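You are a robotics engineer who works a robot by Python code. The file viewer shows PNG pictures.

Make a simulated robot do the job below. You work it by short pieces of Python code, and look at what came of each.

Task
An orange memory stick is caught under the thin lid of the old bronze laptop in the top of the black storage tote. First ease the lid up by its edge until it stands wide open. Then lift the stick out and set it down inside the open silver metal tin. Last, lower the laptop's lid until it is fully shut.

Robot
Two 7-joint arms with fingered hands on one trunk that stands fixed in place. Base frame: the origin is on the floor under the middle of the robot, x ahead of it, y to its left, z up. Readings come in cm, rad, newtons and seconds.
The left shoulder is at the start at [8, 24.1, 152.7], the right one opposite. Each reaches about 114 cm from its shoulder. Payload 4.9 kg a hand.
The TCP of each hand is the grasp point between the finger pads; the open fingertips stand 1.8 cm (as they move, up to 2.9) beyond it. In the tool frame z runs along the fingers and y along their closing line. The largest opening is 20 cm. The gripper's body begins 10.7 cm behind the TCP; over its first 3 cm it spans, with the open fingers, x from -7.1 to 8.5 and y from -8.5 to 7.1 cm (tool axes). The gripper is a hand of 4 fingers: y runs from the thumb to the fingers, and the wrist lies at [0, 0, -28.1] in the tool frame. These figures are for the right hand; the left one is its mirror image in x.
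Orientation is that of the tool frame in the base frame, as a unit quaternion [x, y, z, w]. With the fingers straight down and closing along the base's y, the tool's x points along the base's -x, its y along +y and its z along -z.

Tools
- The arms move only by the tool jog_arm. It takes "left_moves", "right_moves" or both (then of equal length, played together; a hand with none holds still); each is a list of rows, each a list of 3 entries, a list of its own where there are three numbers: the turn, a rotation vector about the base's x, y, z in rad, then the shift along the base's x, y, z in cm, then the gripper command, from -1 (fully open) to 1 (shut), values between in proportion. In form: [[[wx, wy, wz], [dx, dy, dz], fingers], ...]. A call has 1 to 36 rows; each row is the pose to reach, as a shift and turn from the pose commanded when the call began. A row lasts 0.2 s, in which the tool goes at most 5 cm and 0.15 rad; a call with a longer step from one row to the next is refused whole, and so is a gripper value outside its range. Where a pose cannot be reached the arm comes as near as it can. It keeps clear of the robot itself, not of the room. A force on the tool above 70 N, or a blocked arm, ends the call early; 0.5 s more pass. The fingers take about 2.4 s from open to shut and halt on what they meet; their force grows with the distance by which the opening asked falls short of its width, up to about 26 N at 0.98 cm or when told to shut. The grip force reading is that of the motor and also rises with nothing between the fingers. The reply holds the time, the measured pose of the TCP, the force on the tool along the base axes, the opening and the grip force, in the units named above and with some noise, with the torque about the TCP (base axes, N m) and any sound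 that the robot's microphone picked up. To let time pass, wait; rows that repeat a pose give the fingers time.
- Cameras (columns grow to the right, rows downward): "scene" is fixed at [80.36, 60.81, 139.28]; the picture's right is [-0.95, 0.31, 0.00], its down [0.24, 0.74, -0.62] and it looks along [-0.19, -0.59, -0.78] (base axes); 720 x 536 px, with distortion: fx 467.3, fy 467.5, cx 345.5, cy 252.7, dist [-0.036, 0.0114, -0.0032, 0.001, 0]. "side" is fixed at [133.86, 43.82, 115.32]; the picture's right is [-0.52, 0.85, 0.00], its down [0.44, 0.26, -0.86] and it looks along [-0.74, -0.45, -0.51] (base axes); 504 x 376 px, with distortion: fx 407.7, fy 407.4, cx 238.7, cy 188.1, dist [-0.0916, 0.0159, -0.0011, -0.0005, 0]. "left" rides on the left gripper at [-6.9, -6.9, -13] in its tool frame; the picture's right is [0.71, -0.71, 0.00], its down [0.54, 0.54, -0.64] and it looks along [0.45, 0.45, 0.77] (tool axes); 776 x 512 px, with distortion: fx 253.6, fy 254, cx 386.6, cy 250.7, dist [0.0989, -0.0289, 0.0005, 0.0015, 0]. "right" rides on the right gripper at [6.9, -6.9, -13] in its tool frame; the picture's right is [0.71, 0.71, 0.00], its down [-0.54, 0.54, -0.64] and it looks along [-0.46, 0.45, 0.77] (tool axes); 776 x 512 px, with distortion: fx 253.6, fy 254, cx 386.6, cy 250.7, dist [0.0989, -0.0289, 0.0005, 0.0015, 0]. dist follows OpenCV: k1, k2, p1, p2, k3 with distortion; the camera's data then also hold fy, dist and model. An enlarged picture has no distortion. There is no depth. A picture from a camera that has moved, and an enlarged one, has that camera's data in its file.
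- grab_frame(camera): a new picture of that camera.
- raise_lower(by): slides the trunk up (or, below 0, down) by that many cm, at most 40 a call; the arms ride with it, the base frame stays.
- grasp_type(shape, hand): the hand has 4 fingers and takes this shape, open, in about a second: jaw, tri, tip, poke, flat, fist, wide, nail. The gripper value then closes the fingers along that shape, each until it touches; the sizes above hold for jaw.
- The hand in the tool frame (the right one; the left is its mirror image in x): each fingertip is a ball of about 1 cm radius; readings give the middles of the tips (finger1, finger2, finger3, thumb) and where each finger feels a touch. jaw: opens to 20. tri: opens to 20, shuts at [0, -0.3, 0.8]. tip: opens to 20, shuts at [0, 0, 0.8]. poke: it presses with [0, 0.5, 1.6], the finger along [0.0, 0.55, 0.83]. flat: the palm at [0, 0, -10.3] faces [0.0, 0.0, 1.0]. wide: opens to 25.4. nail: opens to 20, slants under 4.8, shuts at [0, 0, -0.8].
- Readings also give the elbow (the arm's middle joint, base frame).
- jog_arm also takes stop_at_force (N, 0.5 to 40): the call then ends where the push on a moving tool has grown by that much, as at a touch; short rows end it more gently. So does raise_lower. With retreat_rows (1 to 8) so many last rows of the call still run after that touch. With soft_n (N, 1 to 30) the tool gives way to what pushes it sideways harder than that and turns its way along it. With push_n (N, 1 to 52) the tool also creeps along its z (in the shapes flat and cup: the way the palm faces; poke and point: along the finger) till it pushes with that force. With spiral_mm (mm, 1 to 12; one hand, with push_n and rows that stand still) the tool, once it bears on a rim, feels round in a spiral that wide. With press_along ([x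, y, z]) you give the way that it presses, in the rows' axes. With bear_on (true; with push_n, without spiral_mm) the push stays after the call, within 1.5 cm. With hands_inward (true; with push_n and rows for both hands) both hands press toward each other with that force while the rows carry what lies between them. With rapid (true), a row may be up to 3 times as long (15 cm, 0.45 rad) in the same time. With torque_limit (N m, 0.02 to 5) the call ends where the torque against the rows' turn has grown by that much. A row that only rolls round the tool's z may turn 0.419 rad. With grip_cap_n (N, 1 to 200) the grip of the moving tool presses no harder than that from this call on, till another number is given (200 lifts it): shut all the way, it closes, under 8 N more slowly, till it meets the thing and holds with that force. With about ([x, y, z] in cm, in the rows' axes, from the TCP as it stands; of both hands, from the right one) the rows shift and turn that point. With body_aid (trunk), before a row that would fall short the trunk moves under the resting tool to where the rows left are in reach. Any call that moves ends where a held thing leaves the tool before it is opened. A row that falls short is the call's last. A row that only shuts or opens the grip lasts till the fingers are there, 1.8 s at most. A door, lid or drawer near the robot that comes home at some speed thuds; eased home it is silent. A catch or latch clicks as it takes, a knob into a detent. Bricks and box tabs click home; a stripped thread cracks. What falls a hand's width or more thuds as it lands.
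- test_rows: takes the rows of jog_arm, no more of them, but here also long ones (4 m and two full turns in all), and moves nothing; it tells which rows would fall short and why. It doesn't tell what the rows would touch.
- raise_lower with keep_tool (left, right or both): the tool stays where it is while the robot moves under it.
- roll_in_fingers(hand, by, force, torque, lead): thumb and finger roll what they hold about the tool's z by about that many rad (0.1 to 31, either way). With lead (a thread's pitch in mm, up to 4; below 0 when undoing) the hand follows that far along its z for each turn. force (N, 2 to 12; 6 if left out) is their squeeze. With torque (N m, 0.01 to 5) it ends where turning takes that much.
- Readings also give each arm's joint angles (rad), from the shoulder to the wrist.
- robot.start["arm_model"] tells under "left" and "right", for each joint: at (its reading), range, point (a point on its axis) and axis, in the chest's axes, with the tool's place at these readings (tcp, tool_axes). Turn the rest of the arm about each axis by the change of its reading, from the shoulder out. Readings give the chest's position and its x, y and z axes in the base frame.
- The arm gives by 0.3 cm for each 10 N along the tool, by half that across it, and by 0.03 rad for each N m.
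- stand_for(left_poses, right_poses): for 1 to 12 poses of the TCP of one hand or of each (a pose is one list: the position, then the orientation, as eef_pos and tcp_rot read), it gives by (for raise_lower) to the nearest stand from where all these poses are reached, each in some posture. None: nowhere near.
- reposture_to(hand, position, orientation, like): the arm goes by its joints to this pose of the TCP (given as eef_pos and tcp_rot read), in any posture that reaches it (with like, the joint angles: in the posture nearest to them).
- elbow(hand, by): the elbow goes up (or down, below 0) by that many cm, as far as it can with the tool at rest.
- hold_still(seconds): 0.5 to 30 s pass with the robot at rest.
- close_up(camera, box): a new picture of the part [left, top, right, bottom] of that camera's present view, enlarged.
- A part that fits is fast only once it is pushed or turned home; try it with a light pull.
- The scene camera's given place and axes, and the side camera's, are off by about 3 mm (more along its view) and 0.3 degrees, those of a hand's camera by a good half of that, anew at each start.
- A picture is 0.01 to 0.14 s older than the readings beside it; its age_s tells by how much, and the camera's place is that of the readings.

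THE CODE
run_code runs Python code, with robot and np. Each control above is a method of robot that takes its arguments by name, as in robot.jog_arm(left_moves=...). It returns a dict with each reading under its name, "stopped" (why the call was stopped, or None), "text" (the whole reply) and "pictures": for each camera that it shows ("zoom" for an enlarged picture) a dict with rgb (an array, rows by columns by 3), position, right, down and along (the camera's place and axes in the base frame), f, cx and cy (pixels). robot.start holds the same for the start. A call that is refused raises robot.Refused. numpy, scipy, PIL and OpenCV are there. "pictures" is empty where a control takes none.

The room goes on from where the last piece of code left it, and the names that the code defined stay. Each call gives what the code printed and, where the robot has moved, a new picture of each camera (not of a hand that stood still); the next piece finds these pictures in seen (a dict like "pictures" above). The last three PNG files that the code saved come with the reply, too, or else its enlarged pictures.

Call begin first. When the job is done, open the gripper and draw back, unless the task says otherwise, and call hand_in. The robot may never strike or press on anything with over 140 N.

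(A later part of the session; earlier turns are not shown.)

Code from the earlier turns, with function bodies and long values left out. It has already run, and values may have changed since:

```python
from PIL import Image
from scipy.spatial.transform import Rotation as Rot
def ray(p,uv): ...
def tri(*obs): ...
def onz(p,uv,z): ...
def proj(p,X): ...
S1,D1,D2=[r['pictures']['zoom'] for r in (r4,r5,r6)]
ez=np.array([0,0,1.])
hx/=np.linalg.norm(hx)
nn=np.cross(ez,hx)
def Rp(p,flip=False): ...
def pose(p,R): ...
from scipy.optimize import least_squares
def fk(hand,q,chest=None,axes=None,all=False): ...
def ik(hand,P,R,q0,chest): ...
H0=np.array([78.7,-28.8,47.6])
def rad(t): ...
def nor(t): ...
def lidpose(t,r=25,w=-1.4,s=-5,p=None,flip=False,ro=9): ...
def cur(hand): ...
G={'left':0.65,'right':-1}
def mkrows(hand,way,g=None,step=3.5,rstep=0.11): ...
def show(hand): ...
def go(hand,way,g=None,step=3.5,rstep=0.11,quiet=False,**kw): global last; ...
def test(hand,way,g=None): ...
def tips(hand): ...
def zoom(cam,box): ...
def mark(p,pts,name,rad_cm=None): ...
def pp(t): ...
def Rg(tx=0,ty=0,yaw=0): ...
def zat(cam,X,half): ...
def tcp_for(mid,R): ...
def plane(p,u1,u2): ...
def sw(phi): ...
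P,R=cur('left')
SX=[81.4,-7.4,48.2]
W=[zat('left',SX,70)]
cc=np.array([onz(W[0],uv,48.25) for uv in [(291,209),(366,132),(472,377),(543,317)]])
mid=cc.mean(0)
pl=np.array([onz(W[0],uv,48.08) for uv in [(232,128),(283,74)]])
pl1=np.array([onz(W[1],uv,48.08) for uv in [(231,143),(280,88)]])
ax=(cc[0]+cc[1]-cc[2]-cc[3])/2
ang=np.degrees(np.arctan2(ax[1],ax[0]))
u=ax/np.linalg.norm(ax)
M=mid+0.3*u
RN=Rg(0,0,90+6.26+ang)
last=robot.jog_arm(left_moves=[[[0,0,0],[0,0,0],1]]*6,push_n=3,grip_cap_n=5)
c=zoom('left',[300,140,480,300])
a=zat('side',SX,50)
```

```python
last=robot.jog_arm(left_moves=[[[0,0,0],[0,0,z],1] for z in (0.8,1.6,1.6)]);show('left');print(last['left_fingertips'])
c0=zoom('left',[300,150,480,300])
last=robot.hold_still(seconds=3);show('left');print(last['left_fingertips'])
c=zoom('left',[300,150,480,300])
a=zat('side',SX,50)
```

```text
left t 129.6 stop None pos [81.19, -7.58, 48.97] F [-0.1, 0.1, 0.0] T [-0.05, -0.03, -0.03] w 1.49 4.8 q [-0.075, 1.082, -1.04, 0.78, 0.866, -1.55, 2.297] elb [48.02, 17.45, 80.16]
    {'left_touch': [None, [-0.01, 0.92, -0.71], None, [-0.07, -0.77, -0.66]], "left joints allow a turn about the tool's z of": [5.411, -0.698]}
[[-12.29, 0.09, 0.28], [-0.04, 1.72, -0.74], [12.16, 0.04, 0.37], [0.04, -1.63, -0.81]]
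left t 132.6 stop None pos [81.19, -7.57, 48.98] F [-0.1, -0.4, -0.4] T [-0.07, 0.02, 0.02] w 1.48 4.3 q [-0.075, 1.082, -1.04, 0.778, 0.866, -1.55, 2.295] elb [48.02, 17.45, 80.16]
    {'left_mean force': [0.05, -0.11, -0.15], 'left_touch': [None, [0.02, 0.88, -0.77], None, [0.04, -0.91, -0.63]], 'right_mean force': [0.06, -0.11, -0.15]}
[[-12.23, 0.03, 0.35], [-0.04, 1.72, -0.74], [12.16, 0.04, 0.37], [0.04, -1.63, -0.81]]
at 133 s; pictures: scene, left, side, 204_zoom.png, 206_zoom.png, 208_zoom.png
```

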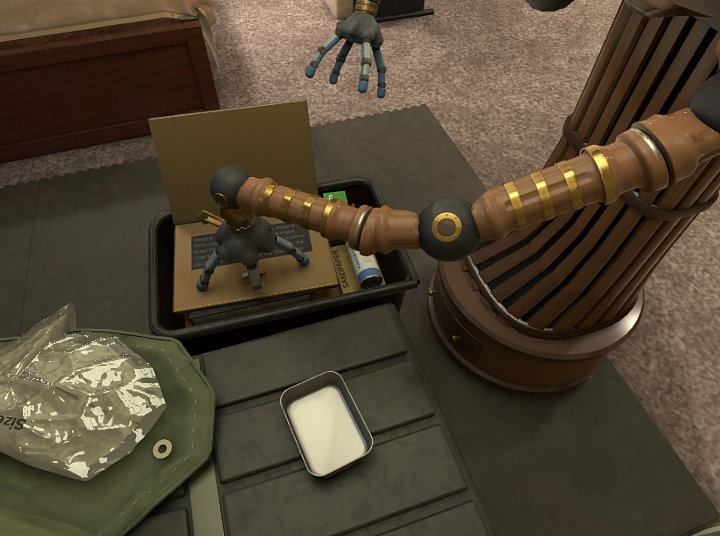

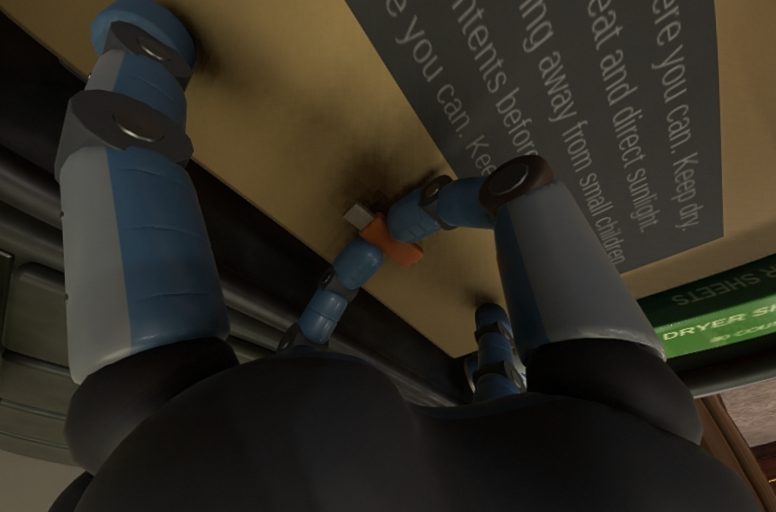

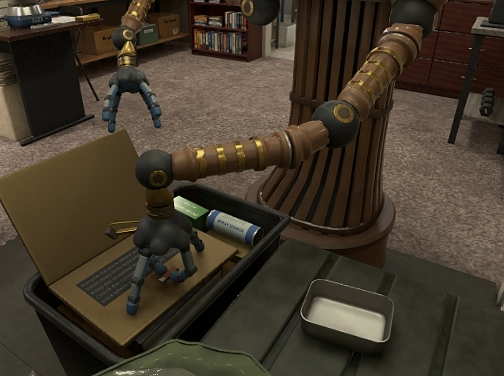

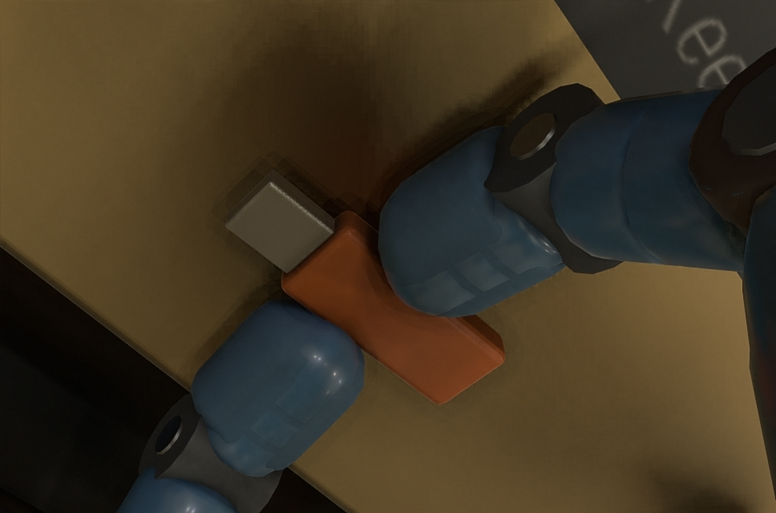

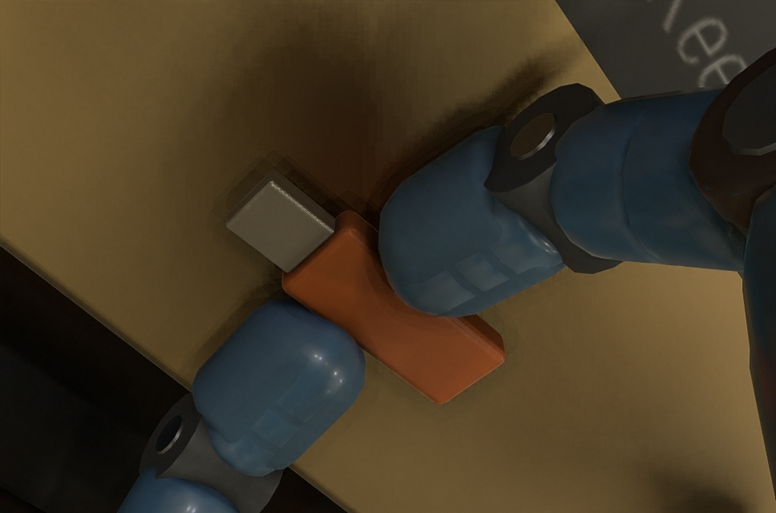

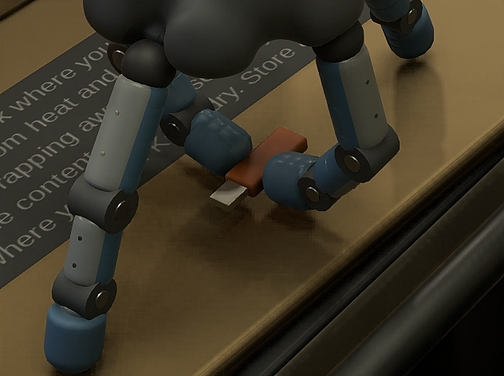

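```python
P,R=cur('left');RT=Rg(0,0,90+6.26+5.8)
test('left',[(P+[0,0,5],R),([76,-7,59.5],R),([75.1,32.9,60],RT),([75.1,32.9,50],RT)])
go('left',[(P+[0,0,4],R),([76,-7,59.5],R)],step=0.8)
if not last['stopped']:
    go('left',[([76,-6.5,59.5],R),([76,-5.6,59.5],R),([75.1,30.9,60],RT),([75.1,32.2,60],RT),([75.1,32.9,60],RT)],step=1.4)
print(last['left_fingertips'])
TL=zoom('left',[230,40,560,330])
TD=zoom('side',[270,200,430,370])
```

```text
every row is in reach
left fingertips at the last pose, as now bent (base frame): [[87.4, 34.0, 49.7], [75.1, 34.4, 50.8], [63.1, 31.5, 49.7], [75.4, 31.2, 50.9]]
left t 136.3 stop None pos [76.06, -7.25, 59.51] F [0.2, 0.5, -0.8] T [-0.02, -0.02, 0.0] w 1.48 4.8 q [0.065, 1.066, -1.028, 1.208, 0.883, -1.824, 2.478] elb [48.37, 22.91, 79.32]
    {'left_touch': [None, [-0.04, 0.91, -0.73], None, [-0.12, -0.88, -0.56]], "left joints allow a turn about the tool's z of": [5.585, -0.698]}
left t 142.9 stop None pos [75.25, 33.0, 60.08] F [-0.1, -0.5, 0.2] T [-0.02, -0.02, 0.0] w 1.47 4.9 q [0.834, 1.115, -1.3, 1.504, 1.086, -1.777, 2.229] elb [38.42, 51.42, 80.71]
    {'left_touch': [None, [0.08, 0.89, -0.61], None, [-0.02, -0.87, -0.61]], "left joints allow a turn about the tool's z of": [5.236, -0.873]}
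[[-12.16, 0.06, 0.45], [-0.04, 1.72, -0.74], [12.16, 0.04, 0.37], [0.04, -1.63, -0.81]]
at 143 s; pictures: scene, left, side, 213_zoom.png, 214_zoom.png
```

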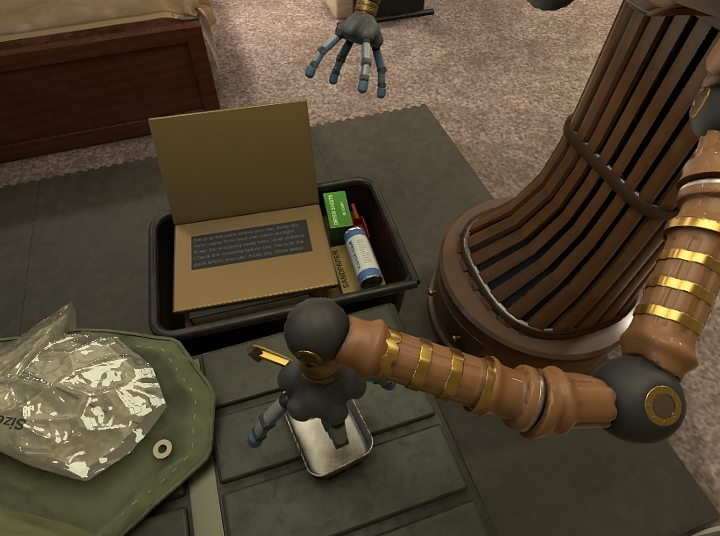

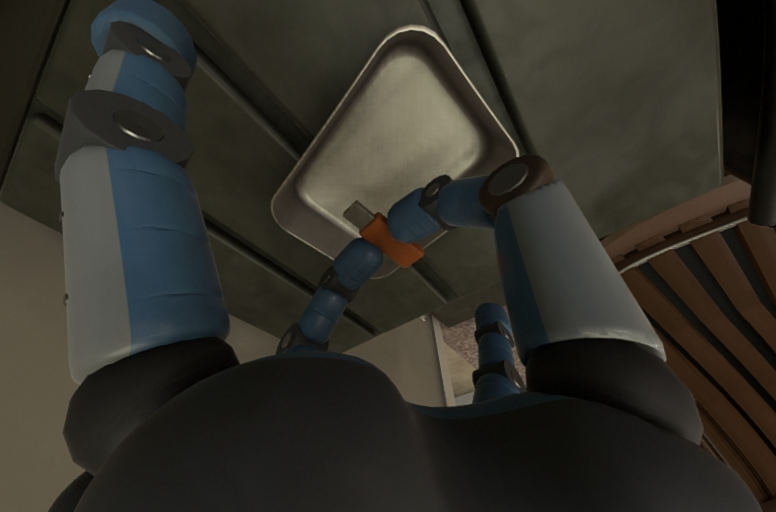

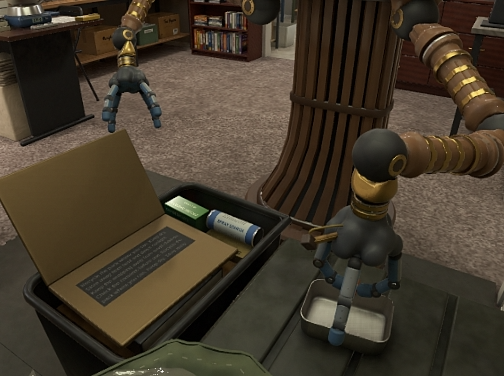

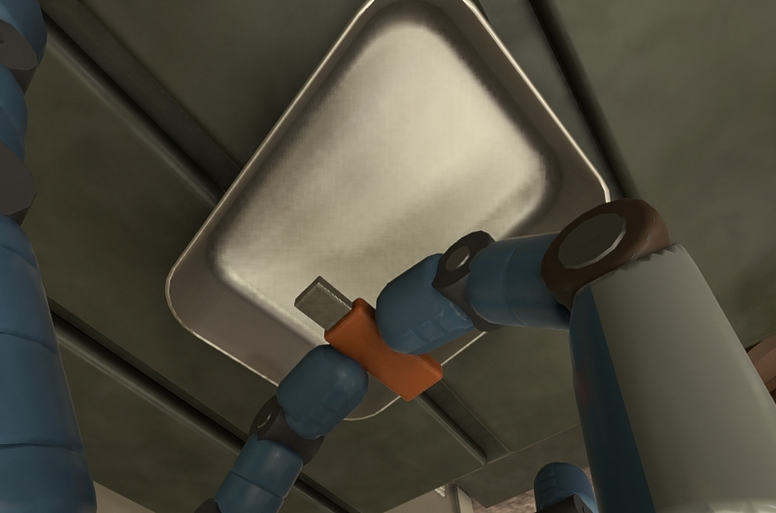

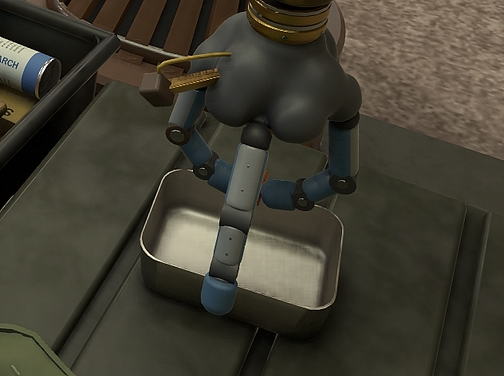

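```python
PL=seen['left']
obs=[(S1,[(260,106),(200,133),(330,75),(430,140),(470,220),(515,310),(460,415),(380,455),(240,370),(200,280),(174,155),(385,68),(525,372),(297,478)]),
(D1,[(200,67),(280,88),(350,108),(404,190),(397,250),(300,268),(200,236),(120,210),(80,135),(95,90),(71,188),(117,57),(399,131),(381,280)]),
(TL,[(300,101),(250,165),(200,232),(166,290),(182,328),(240,362),(355,419),(460,352),(520,70),(570,137),(608,190)]),
(PL,[(410,26),(432,32),(390,34)])]
def sd(p,xy):
    cx,cy,th,a_,b_,r_=p[:6];d=xy-[cx,cy];c_,s_=np.cos(th),np.sin(th)
    q=np.abs(np.array([c_*d[0]+s_*d[1],-s_*d[0]+c_*d[1]]))-[a_-r_,b_-r_]
    return np.linalg.norm(np.maximum(q,0))+min(max(q),0)-r_
def res(p,O):
    return [sd(p,onz(P_,uv,p[6])[:2]) for P_,L in O for uv in L]
s=least_squares(res,[75.1,32.9,0.1,6,8.7,2,54.8],args=(obs,));print(s.x,np.array(s.fun))
tin=s.x
for nm,O in (('left',obs[2:]),('side',obs[1:2]),('scene',obs[:1])):
    s2=least_squares(lambda p:res(list(p)+[tin[5],tin[6]],O),tin[:5]);print(nm,s2.x)
P,R=cur('left')
def ontool(p,uv,axis,val):
    o,v=ray(p,uv);o=R.inv().apply(o-P);v=R.inv().apply(v);return o+v*(val-o[axis])/v[axis]
print('PIP thumb (left cam)',ontool(TL,(591,240),0,-0.95))
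print('PIP from side',ontool(TD,(343,186),0,-0.95),ontool(TD,(177,135),0,-0.95),'edge',ontool(TD,(356,185),0,-0.95))
```

```text
[75.33 32.92  0.14  6.19  8.45  2.29 55.02] [ 0.14  0.16  0.09  0.18  0.14  0.1  -0.23 -0.3  -0.37 -0.24 -0.08  0.31  0.02 -0.38 -0.04  0.06  0.01  0.4   0.4  -0.12 -0.13 -0.18 -0.44 -0.33
 -0.15 -0.44  0.31  0.21  0.14  0.24  0.3   0.18  0.03 -0.21 -0.47 -0.28  0.12  0.11  0.08  0.24  0.18  0.27]
left [75.64 32.82  0.14  6.13  8.43]
side [75.23 33.29  0.15  6.12  8.46]
scene [75.11 32.7   0.14  6.12  8.4 ]
PIP thumb (left cam) [-0.95 -7.08 -3.91]
PIP from side [-0.95  7.29 -4.49] [-0.95 -6.61 -4.72] edge [-0.95  8.2  -4.98]
at 143 s; pictures: none, as the robot has not moved
```

```python
RT=Rg(0,0,90+6.26+8-32);TC=np.array([75.4,32.9,0])
go('left',[(TC+[0,0,58],RT)],step=1.0,rstep=0.05)
go('left',[(TC+[0,0,53.0],RT)],step=0.5,stop_at_force=2.5)
print(tips('left'))
TL=zoom('left',[200,40,600,380])
TD=zoom('side',[270,230,430,376])
```

```text
left t 145.6 stop None pos [75.29, 32.98, 58.0] F [0.1, -0.4, 0.0] T [0.02, 0.01, -0.04] w 1.47 5.3 q [0.846, 1.147, -1.381, 1.485, 1.129, -1.702, 1.717] elb [38.22, 52.0, 81.72]
    {'left_touch': [None, [-0.01, 0.85, -0.59], None, [0.04, -0.88, -0.59]], "left joints allow a turn about the tool's z of": [4.712, -1.396]}
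left t 148.1 stop None pos [75.32, 32.93, 53.04] F [0.6, 1.0, 0.8] T [-0.06, 0.0, -0.04] w 1.47 4.9 q [0.836, 1.1, -1.421, 1.429, 1.084, -1.637, 1.689] elb [38.38, 50.96, 79.85]
    {'left_touch': [None, [-0.05, 0.87, -0.61], None, [-0.01, -0.96, -0.63]], "left joints allow a turn about the tool's z of": [4.712, -1.571]}
[[86.44 28.01 52.58]
 [76.06 34.49 53.77]
 [64.24 37.93 52.68]
 [74.62 31.46 53.86]]
at 148 s; pictures: scene, left, side, 218_zoom.png, 219_zoom.png
```

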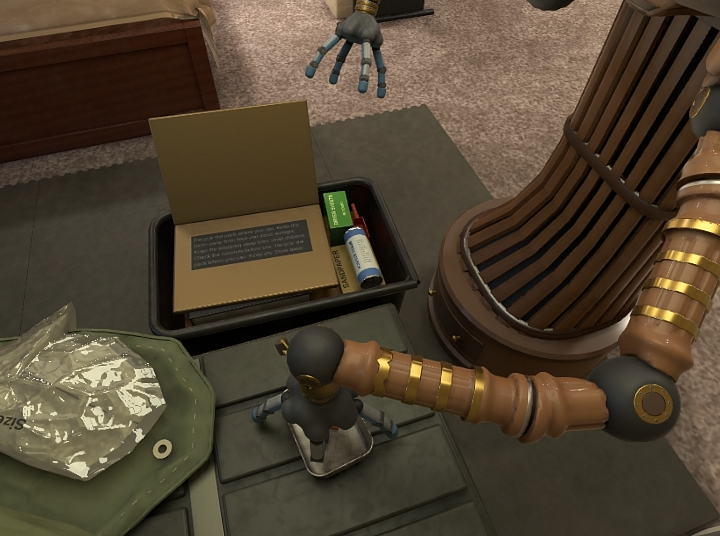

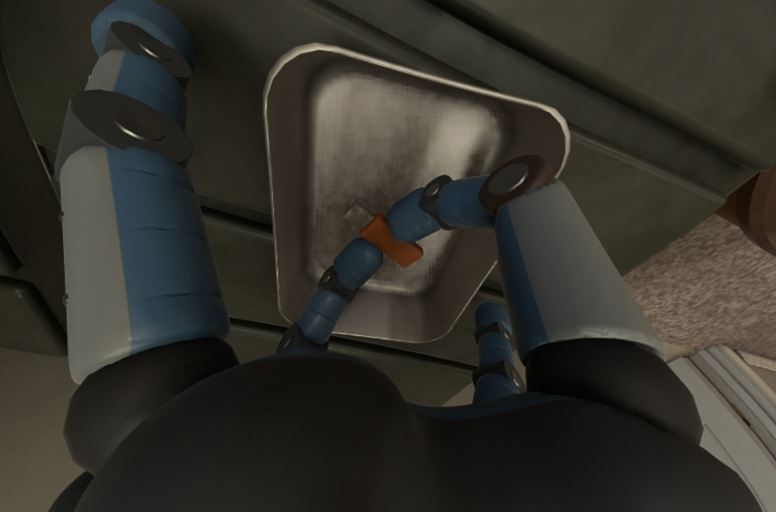

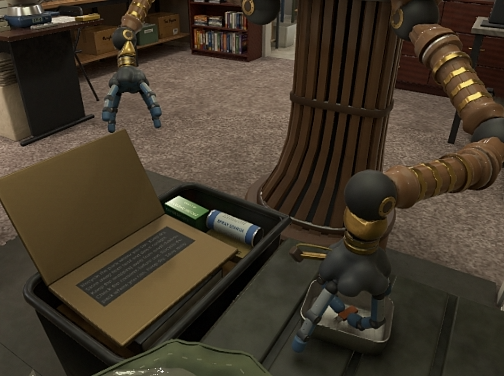

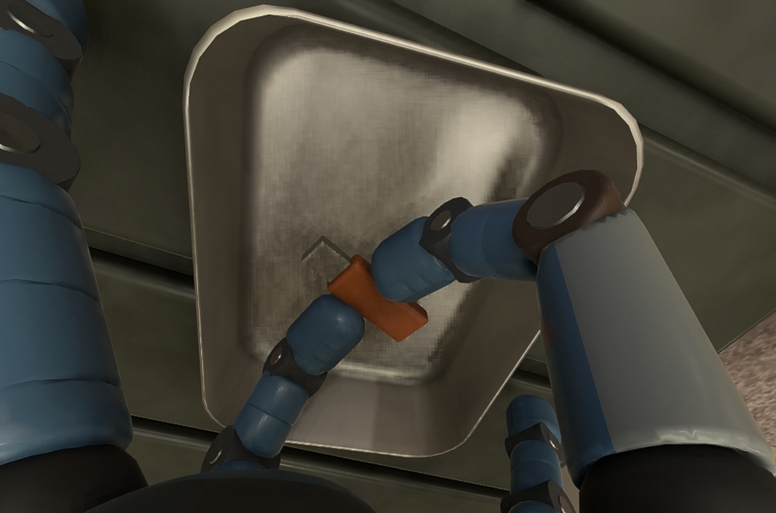

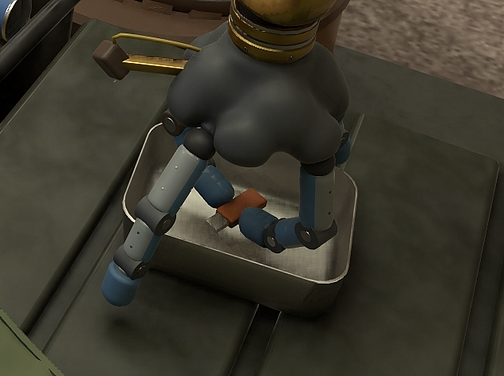

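```python
go('left',[(TC+[0,0,50.2],RT)],step=0.12,stop_at_force=2.5)
print(tips('left'),last['left_fingertips'])
TD=zoom('side',[285,265,405,365])
```

```text
left t 152.2 stop stopped in row 18 (left hand): the force on the tool changed by as much as was asked; the commanded pose now lies on the row's line, as far along as the tool got pos [75.38, 32.78, 51.2] F [-0.2, -0.1, 1.4] T [-0.09, -0.07, -0.01] w 1.47 5.0 q [0.833, 1.089, -1.443, 1.412, 1.07, -1.607, 1.695] elb [37.98, 51.04, 79.2]
    {'left_touch': [[-12.25, 0.02, 1.16], [-0.05, 0.82, -0.62], None, [0.03, -0.89, -0.59]], "left joints allow a turn about the tool's z of": [4.712, -2.618], 'stopped in row 18 (left hand)': "the force on the tool changed by as much as was asked; the commanded pose now lies on the row's line, as far along as the tool got"}
[[86.51 27.87 50.87]
 [76.11 34.33 51.95]
 [64.27 37.72 50.85]
 [74.69 31.3  52.  ]] [[-12.16, -0.01, 0.31], [-0.04, 1.72, -0.74], [12.16, 0.04, 0.37], [0.04, -1.63, -0.81]]
at 152 s; pictures: scene, left, side, 222_zoom.png
```

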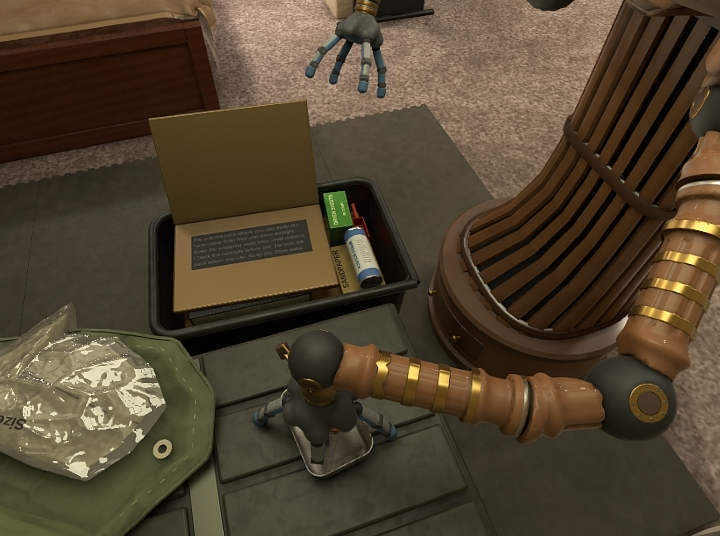

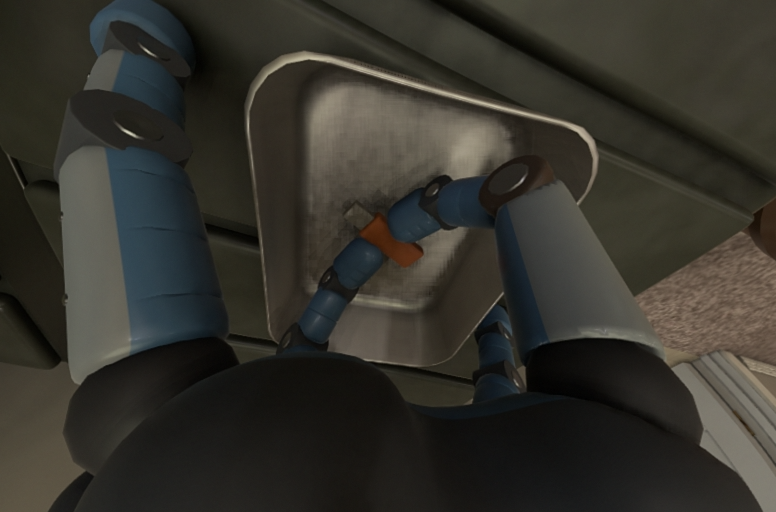

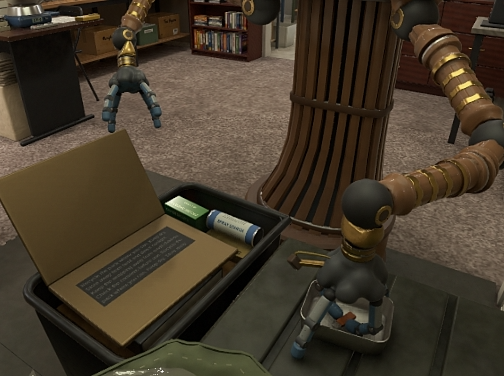

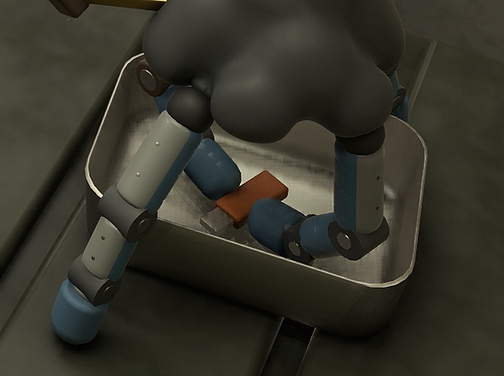

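```python
last=robot.jog_arm(left_moves=[[[0,0,0],[0,0,0],1]]*4,grip_cap_n=2);show('left');print(last['left_fingertips'])
if last['left_grip_width']>1.0:
    go('left',[(TC+[0,0,50.1],RT)],step=0.1,stop_at_force=5)
    print(tips('left'),last['left_fingertips'])
TD=zoom('side',[285,265,405,365])
```

```text
left t 153.5 stop None pos [75.48, 32.75, 51.19] F [0.2, -0.5, 0.5] T [-0.03, 0.03, 0.01] w 1.44 2.2 q [0.827, 1.077, -1.428, 1.407, 1.056, -1.618, 1.686] elb [37.79, 50.67, 78.5]
    {'left_mean force': [-0.07, 0.14, 0.34], 'left_touch': [None, [-0.01, 1.04, -0.52], None, [0.0, -0.76, -0.62]], 'right_mean force': [-0.25, -0.22, -0.09], "left joints allow a turn about the tool's z of": [4.712, -2.618]}
[[-13.51, -0.03, -0.44], [-0.07, 1.75, -0.7], [13.45, 0.12, -0.37], [0.04, -1.63, -0.81]]
left t 156.1 stop stopped in row 11 (left hand): the force on the tool changed by as much as was asked; the commanded pose now lies on the row's line, as far along as the tool got pos [75.53, 32.92, 50.63] F [0.5, 0.0, 2.3] T [0.01, 0.0, -0.02] w 1.43 2.1 q [0.831, 1.068, -1.429, 1.401, 1.047, -1.613, 1.681] elb [37.49, 50.52, 78.58]
    {'left_touch': [None, [0.02, 1.02, -0.63], None, [-0.13, -1.05, -0.5]], "left joints allow a turn about the tool's z of": [4.712, -2.618], 'stopped in row 11 (left hand)': "the force on the tool changed by as much as was asked; the commanded pose now lies on the row's line, as far along as the tool got"}
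[[88.04 27.35 51.24]
 [76.23 34.48 51.44]
 [62.99 38.49 51.38]
 [74.84 31.44 51.43]] [[-13.69, -0.05, -0.65], [-0.01, 1.71, -0.8], [13.72, 0.05, -0.71], [0.04, -1.63, -0.81]]
at 156 s; pictures: scene, left, side, 226_zoom.png
```

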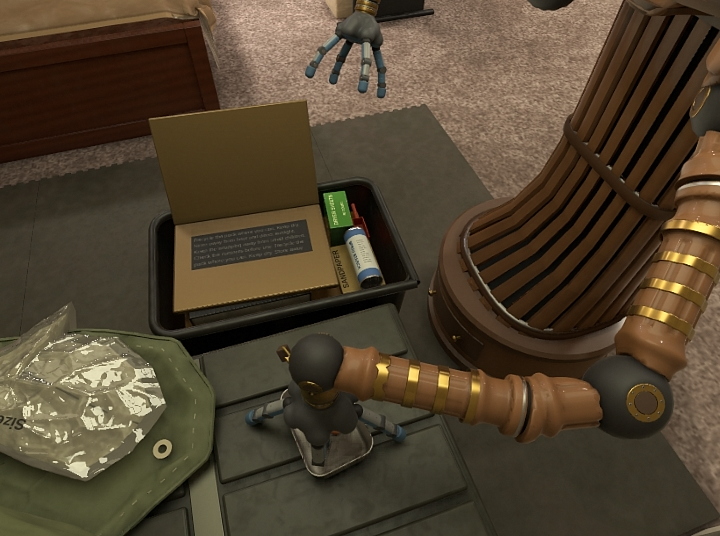

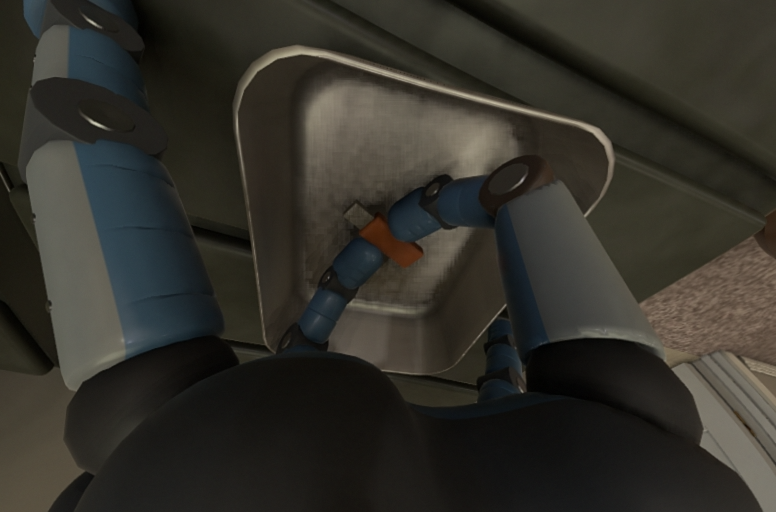

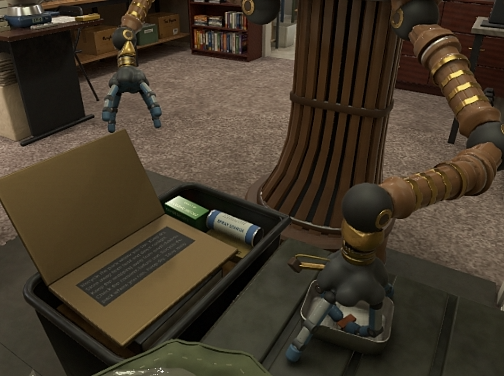

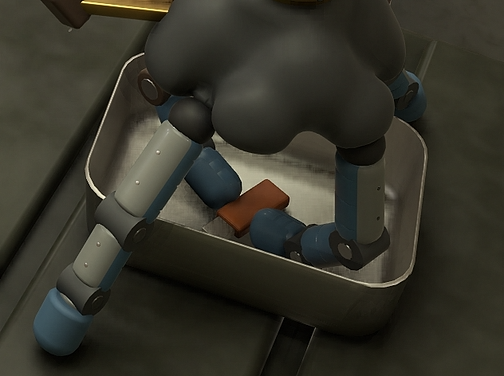

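```python
last=robot.jog_arm(left_moves=[[[0,0,0],[0,0,0.05],g] for g in (0.86,0.8,0.75,0.73,0.73,0.73)]);G['left']=0.73;show('left');print(last['left_fingertips'])
P,R=cur('left')
go('left',[(P+[0,0,2],R)],step=0.4)
go('left',[(P+[0,0,12],R)],step=1.2)
TL=zoom('left',[230,20,560,300])
TD=zoom('side',[285,265,415,365])
```

```text
left t 158.2 stop None pos [75.48, 32.89, 50.6] F [0.0, -0.3, -1.6] T [-0.01, 0.05, 0.01] w 2.83 0.1 q [0.831, 1.066, -1.429, 1.403, 1.045, -1.613, 1.681] elb [37.79, 50.44, 78.31]
    {'left_mean force': [-0.11, 0.1, 0.2], 'right_mean force': [-0.09, 0.12, 0.05], "left joints allow a turn about the tool's z of": [4.712, -2.618]}
[[-13.58, 0.06, -0.59], [0.05, 2.18, -0.92], [14.2, 0.03, -0.87], [0.03, -2.43, -0.73]]
left t 159.6 stop None pos [75.26, 32.82, 52.63] F [-0.2, -0.2, -0.7] T [-0.01, 0.0, 0.01] w 2.81 0.1 q [0.833, 1.082, -1.41, 1.429, 1.058, -1.644, 1.691] elb [37.84, 50.58, 78.86]
    {"left joints allow a turn about the tool's z of": [4.712, -1.745]}
left t 161.9 stop None pos [75.73, 32.94, 62.56] F [0.1, 0.5, 0.0] T [0.0, 0.0, -0.01] w 2.81 0.0 q [0.826, 1.182, -1.323, 1.497, 1.152, -1.772, 1.737] elb [39.36, 52.11, 83.53]
    {"left joints allow a turn about the tool's z of": [4.712, -1.396]}
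at 162 s; pictures: scene, left, side, 231_zoom.png, 232_zoom.png
```

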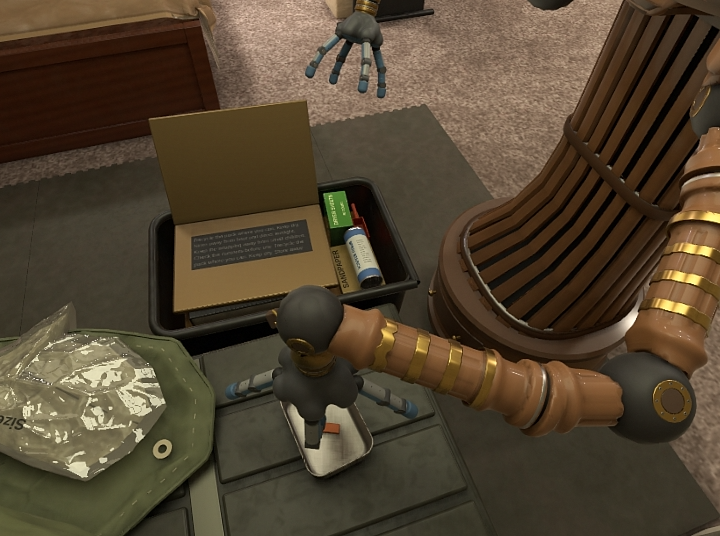

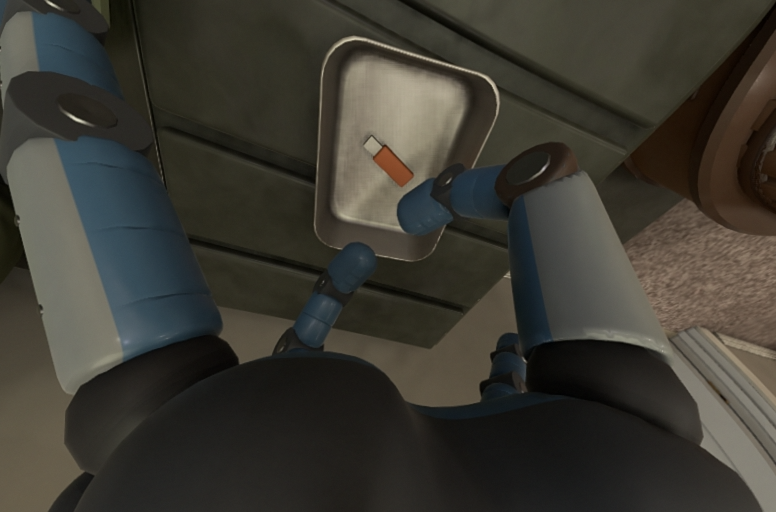

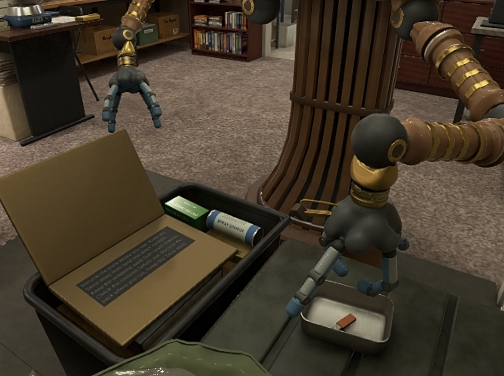

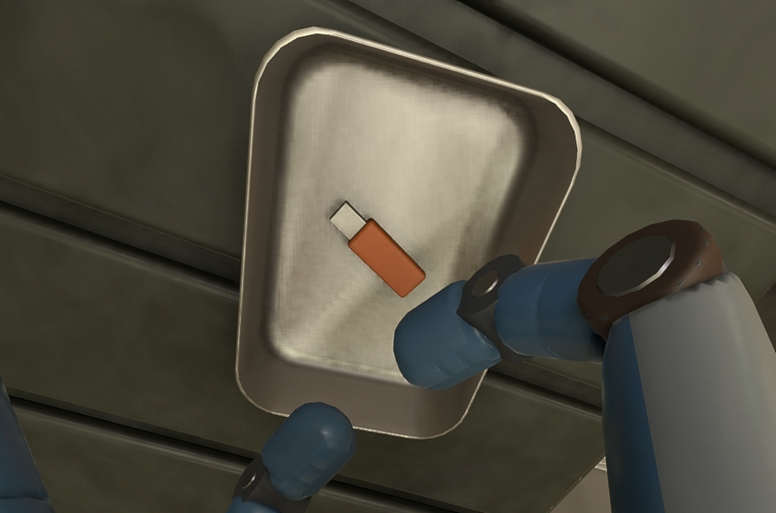

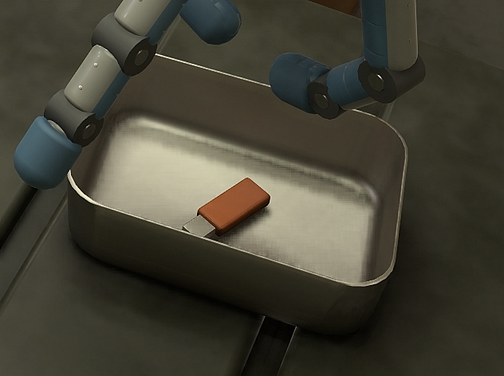

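```python
P,R=cur('left')
go('left',[([66,38,74],R)],step=2.5)
last=robot.grasp_type(shape='jaw',hand='left');G['left']=-1
def Rq(p):
    p=np.radians(p);z=nn*np.cos(p)-ez*np.sin(p);y=nn*np.sin(p)+ez*np.cos(p)
    return Rot.from_matrix(np.stack([np.cross(y,z),y,z],1))
def clpose(t,r=24.3,w=1.5,s=-3,p=None):
    if p is None:p=np.interp(t,[0,60,120],[55,45,40])
    R=Rq(p);tip=H0+s*hx+r*rad(t)+w*nor(t)
    return tip-R.apply([0,-9,0.8]),R
P,R=cur('right');print(P,clpose(120,r=34,w=4))
way=[([44,-54,84],R),([58,-50,86],Rq(40)),clpose(120,r=36,w=4)]
test('right',way,g=-0.6)
ch=np.array(last['chest position']);q=np.array(last['right_joint angles'])
for P_,R_ in way+[clpose(t) for t in range(120,-1,-20)]:
    q,e=ik('right',np.array(P_,float),R_,q,ch);print(P_,q,round(e,2),fk('right',q,ch,all=True)[2][3])
```

```text
left t 163.8 stop None pos [65.87, 38.02, 74.04] F [0.9, -0.2, 0.6] T [0.02, 0.0, 0.03] w 2.81 0.0 q [1.094, 1.456, -1.429, 1.826, 1.489, -1.731, 1.871] elb [32.09, 61.63, 94.83]
    {"left joints allow a turn about the tool's z of": [4.712, -1.047]}
[ 43.84 -51.91  66.47] (array([ 74.05, -43.67,  82.45]), Rotation.from_matrix(array([[-0.99,  0.07,  0.08],
                            [ 0.11,  0.64,  0.76],
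                            [ 0.  ,  0.77, -0.64]])))
right hand would fall short: row 3, 4, 5, 6, 7 (row 3: joint 1, 2 at its end (1 is at the shoulder); short by 1.9 cm and 0.0 rad; another posture of the arm reaches the last pose; with body_aid the robot looks for a place from which the rows are in reach)
right fingertips at the last pose, as now bent (base frame): [[63.2, -43.0, 83.6], [74.8, -37.2, 92.0], [84.9, -45.4, 83.7], [73.3, -51.2, 75.2]]
[44, -54, 84] [ 1.86  2.15 -1.87  2.02  2.69 -0.86 -2.02] 4.48 [  0.74 -61.73 123.13]
[58, -50, 86] [ 1.47  1.93 -1.88  1.54  2.85 -1.34 -1.74] 0.0 [ 15.73 -65.94 113.92]
[ 73.94 -44.67  84.19] [ 1.1   1.82 -1.92  1.16  2.84 -1.37 -1.68] 0.0 [ 30.98 -61.31 109.24]
[ 74.82 -36.7   75.3 ] [ 1.05  1.74 -1.97  1.3   2.79 -1.15 -1.66] 0.0 [ 32.93 -60.8  105.62]
[ 75.68 -28.78  78.53] [ 0.99  1.83 -1.96  1.43  2.8  -1.03 -1.54] 0.0 [ 34.75 -58.66 109.27]
[ 76.63 -20.19  78.89] [ 0.89  1.87 -1.97  1.5   2.8  -0.9  -1.43] 0.0 [ 37.9  -55.28 111.19]
[ 77.53 -11.92  76.32] [ 0.75  1.87 -2.02  1.52  2.77 -0.78 -1.35] 0.0 [ 41.82 -50.94 111.14]
[78.32 -4.77 70.95] [ 0.59  1.85 -2.1   1.48  2.73 -0.67 -1.27] 0.0 [ 45.96 -45.32 109.75]
[78.87  0.24 63.53] [ 0.44  1.78 -2.2   1.4   2.69 -0.59 -1.22] 0.0 [ 49.21 -39.87 106.32]
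[79.12  2.55 54.92] [ 0.33  1.67 -2.28  1.29  2.65 -0.55 -1.21] 0.0 [ 51.11 -35.48 101.3 ]
at 165 s; pictures: scene, left, side
```

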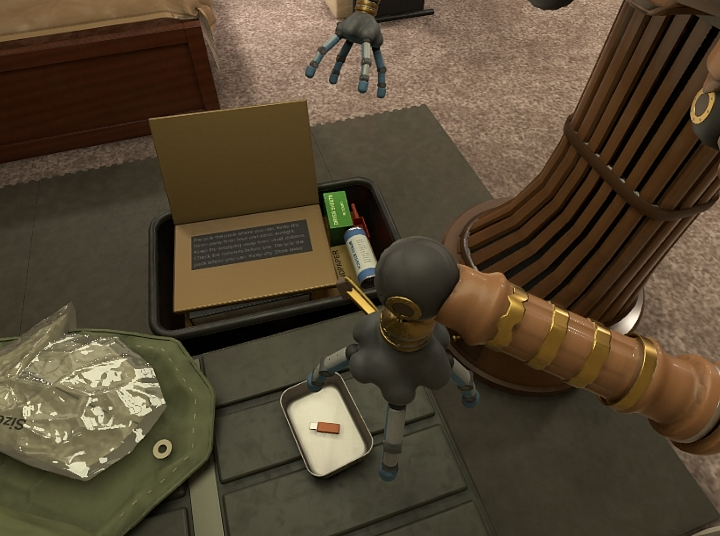

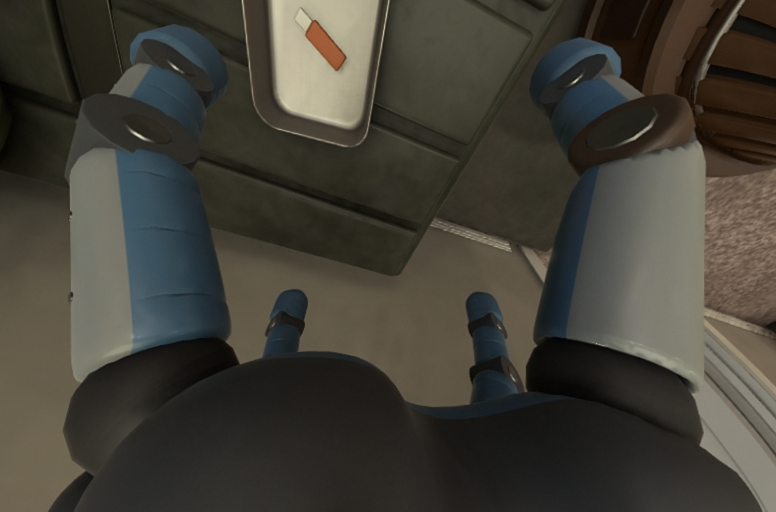

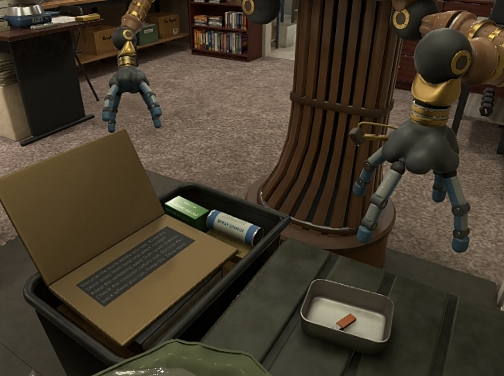

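```python
P,R=cur('right')
way=[([51,-58,70],R),([60,-59,78],Rq(45)),([68,-52,85],Rq(40)),clpose(120,r=36,w=4)]
test('right',way,g=-0.6)
test('right',way[:2],g=-0.6)
```

```text
every row is in reach
right fingertips at the last pose, as now bent (base frame): [[63.2, -43.0, 83.6], [74.8, -37.2, 92.0], [84.9, -45.4, 83.7], [73.3, -51.2, 75.2]]
every row is in reach
right fingertips at the last pose, as now bent (base frame): [[49.3, -57.4, 77.4], [60.9, -50.9, 85.1], [70.9, -59.8, 77.4], [59.3, -66.3, 69.6]]
at 165 s; pictures: scene, side
```

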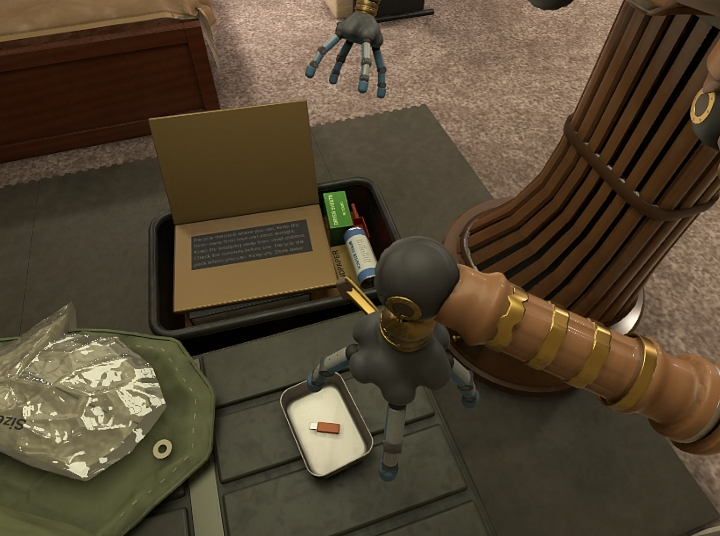

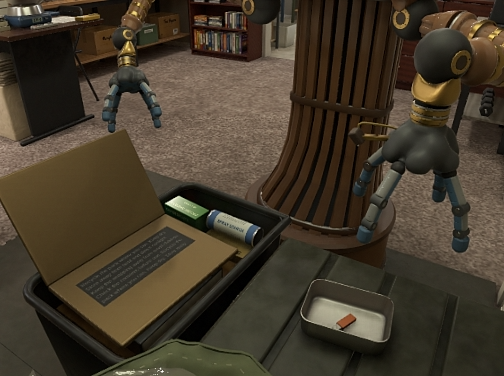

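```python
go('right',way,g=-0.6,step=2.5)
test('right',[clpose(120,r=24.3,w=3.8)]+[clpose(t) for t in range(120,-1,-10)])
go('right',[clpose(120,r=24.3,w=3.8)],step=1.0,stop_at_force=3)
T=tips('right');print(T)
a=zoom('side',[0,40,240,260]);mark(a,T,'a.png',1)
c=zoom('right',[200,40,600,380]);mark(c,T,'c.png')
```

```text
right t 170.1 stop None pos [74.05, -44.66, 84.12] F [-0.8, 0.2, -0.7] T [0.03, -0.04, -0.04] w 15.73 0.1 q [1.152, 1.599, -1.564, 1.187, 2.459, -1.468, -1.47] elb [29.89, -63.45, 100.72]
    {"right joints allow a turn about the tool's z of": [4.712, -1.745]}
every row is in reach
right fingertips at the last pose, as now bent (base frame): [[70.1, 3.8, 54.3], [79.9, 10.2, 59.5], [87.9, 1.9, 54.3], [78.3, -4.5, 49.1]]
right t 175.2 stop None pos [74.61, -38.76, 74.14] F [0.0, -0.1, 0.1] T [0.0, 0.02, -0.02] w 15.73 0.1 q [1.134, 1.473, -1.635, 1.29, 2.363, -1.302, -1.468] elb [30.69, -62.57, 95.58]
    {"right joints allow a turn about the tool's z of": [4.712, -1.745]}
[[ 65.72 -37.12  73.6 ]
 [ 75.25 -32.4   80.51]
 [ 83.58 -39.08  73.67]
 [ 74.01 -43.93  66.72]]
at 175 s; pictures: scene, right, left, side, a.png, c.png
```

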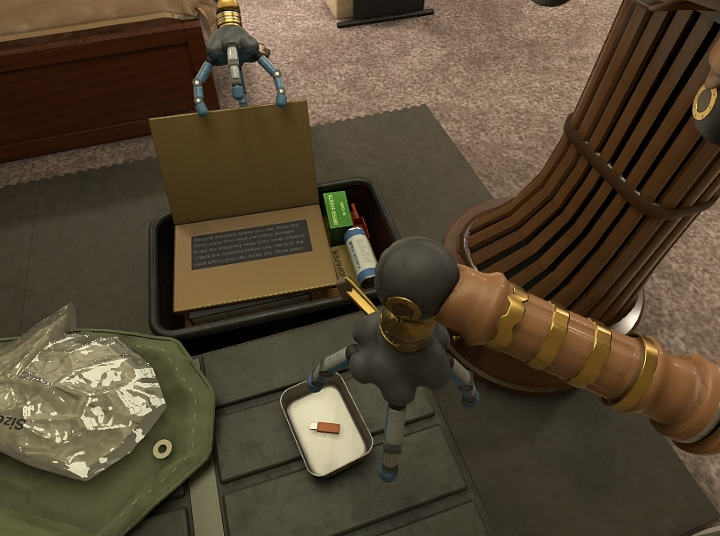

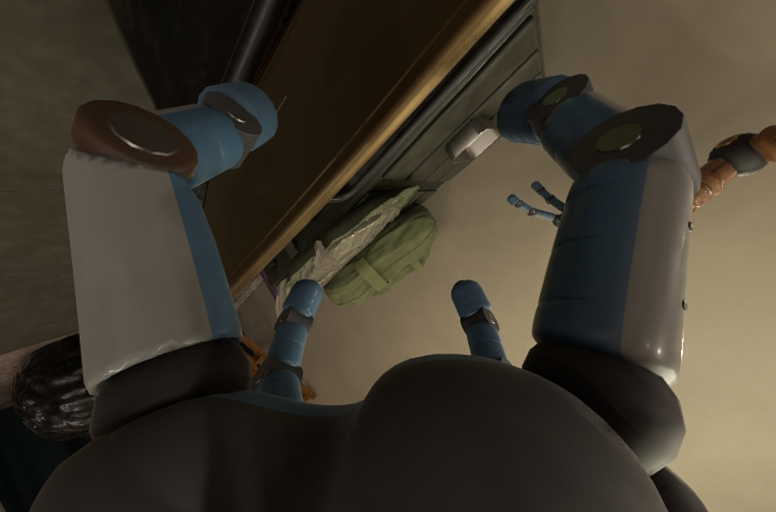

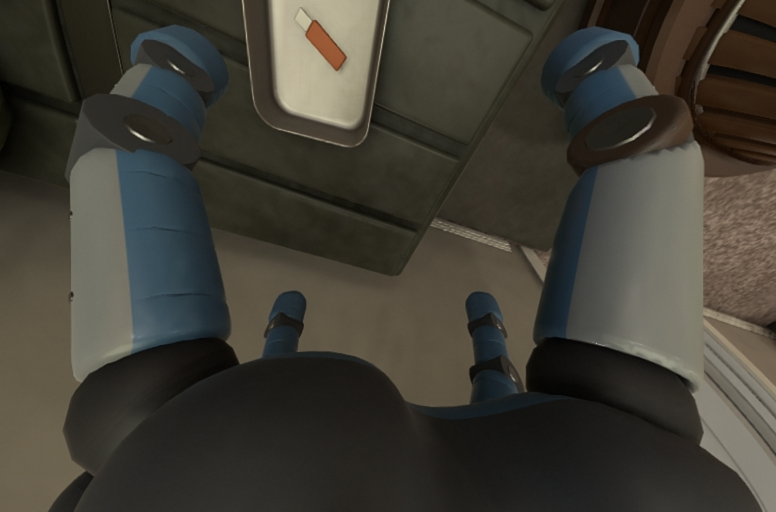

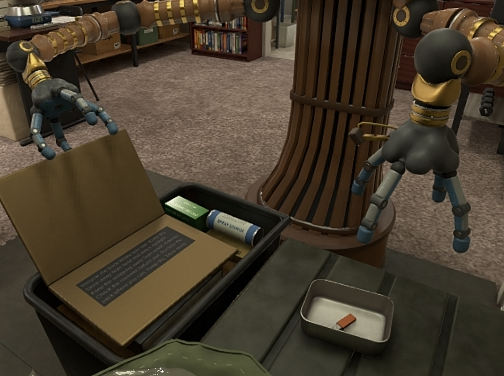

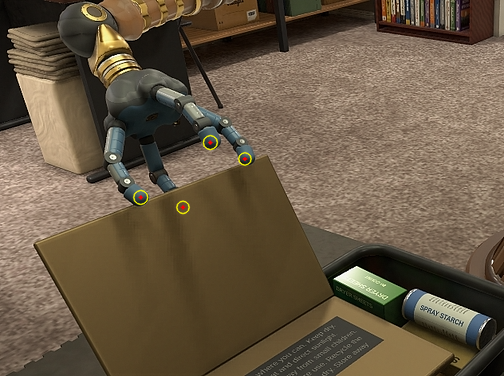

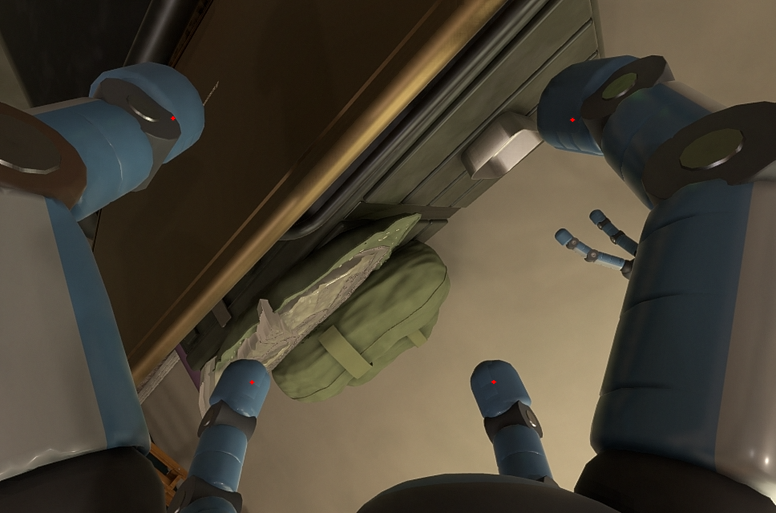

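```python
for t0,t1 in ((122,100),(98,70),(68,40)):
    go('right',[clpose(t) for t in np.arange(t0,t1-0.1,-2)],step=1.0,stop_at_force=10)
    if last['stopped']:break
T=tips('right');print(T)
a=zoom('side',[0,110,300,376])
```

```text
right t 180.1 stop None pos [75.47, -28.91, 78.44] F [-1.5, -4.9, -3.1] T [-0.21, 0.12, -0.02] w 15.95 0.1 q [1.068, 1.566, -1.63, 1.454, 2.363, -1.168, -1.274] elb [33.17, -61.5, 99.51]
    {'right_touch': [None, None, None, [-0.03, -8.38, 1.37]], "right joints allow a turn about the tool's z of": [4.538, -1.92]}
right t 185.8 stop None pos [77.21, -15.94, 78.02] F [-0.3, -2.6, 1.3] T [-0.34, 0.04, -0.04] w 15.99 0.1 q [0.904, 1.62, -1.677, 1.536, 2.314, -0.984, -1.087] elb [38.91, -56.92, 101.11]
    {'right_touch': [None, None, None, [0.09, -8.63, 1.55]], "right joints allow a turn about the tool's z of": [4.363, -2.094]}
right t 191.5 stop None pos [78.33, -4.73, 71.13] F [-0.2, -0.8, 1.5] T [-0.18, 0.03, 0.01] w 16.02 0.1 q [0.696, 1.587, -1.791, 1.51, 2.183, -0.82, -0.946] elb [45.04, -49.76, 100.11]
    {'right_touch': [None, None, None, [0.35, -9.66, 1.74]], "right joints allow a turn about the tool's z of": [4.363, -2.094]}
[[ 69.43  -3.19  70.48]
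 [ 79.04   2.48  76.52]
 [ 87.29  -5.1   70.59]
 [ 77.72 -10.93  64.56]]
at 192 s; pictures: scene, right, side, 250_zoom.png
```

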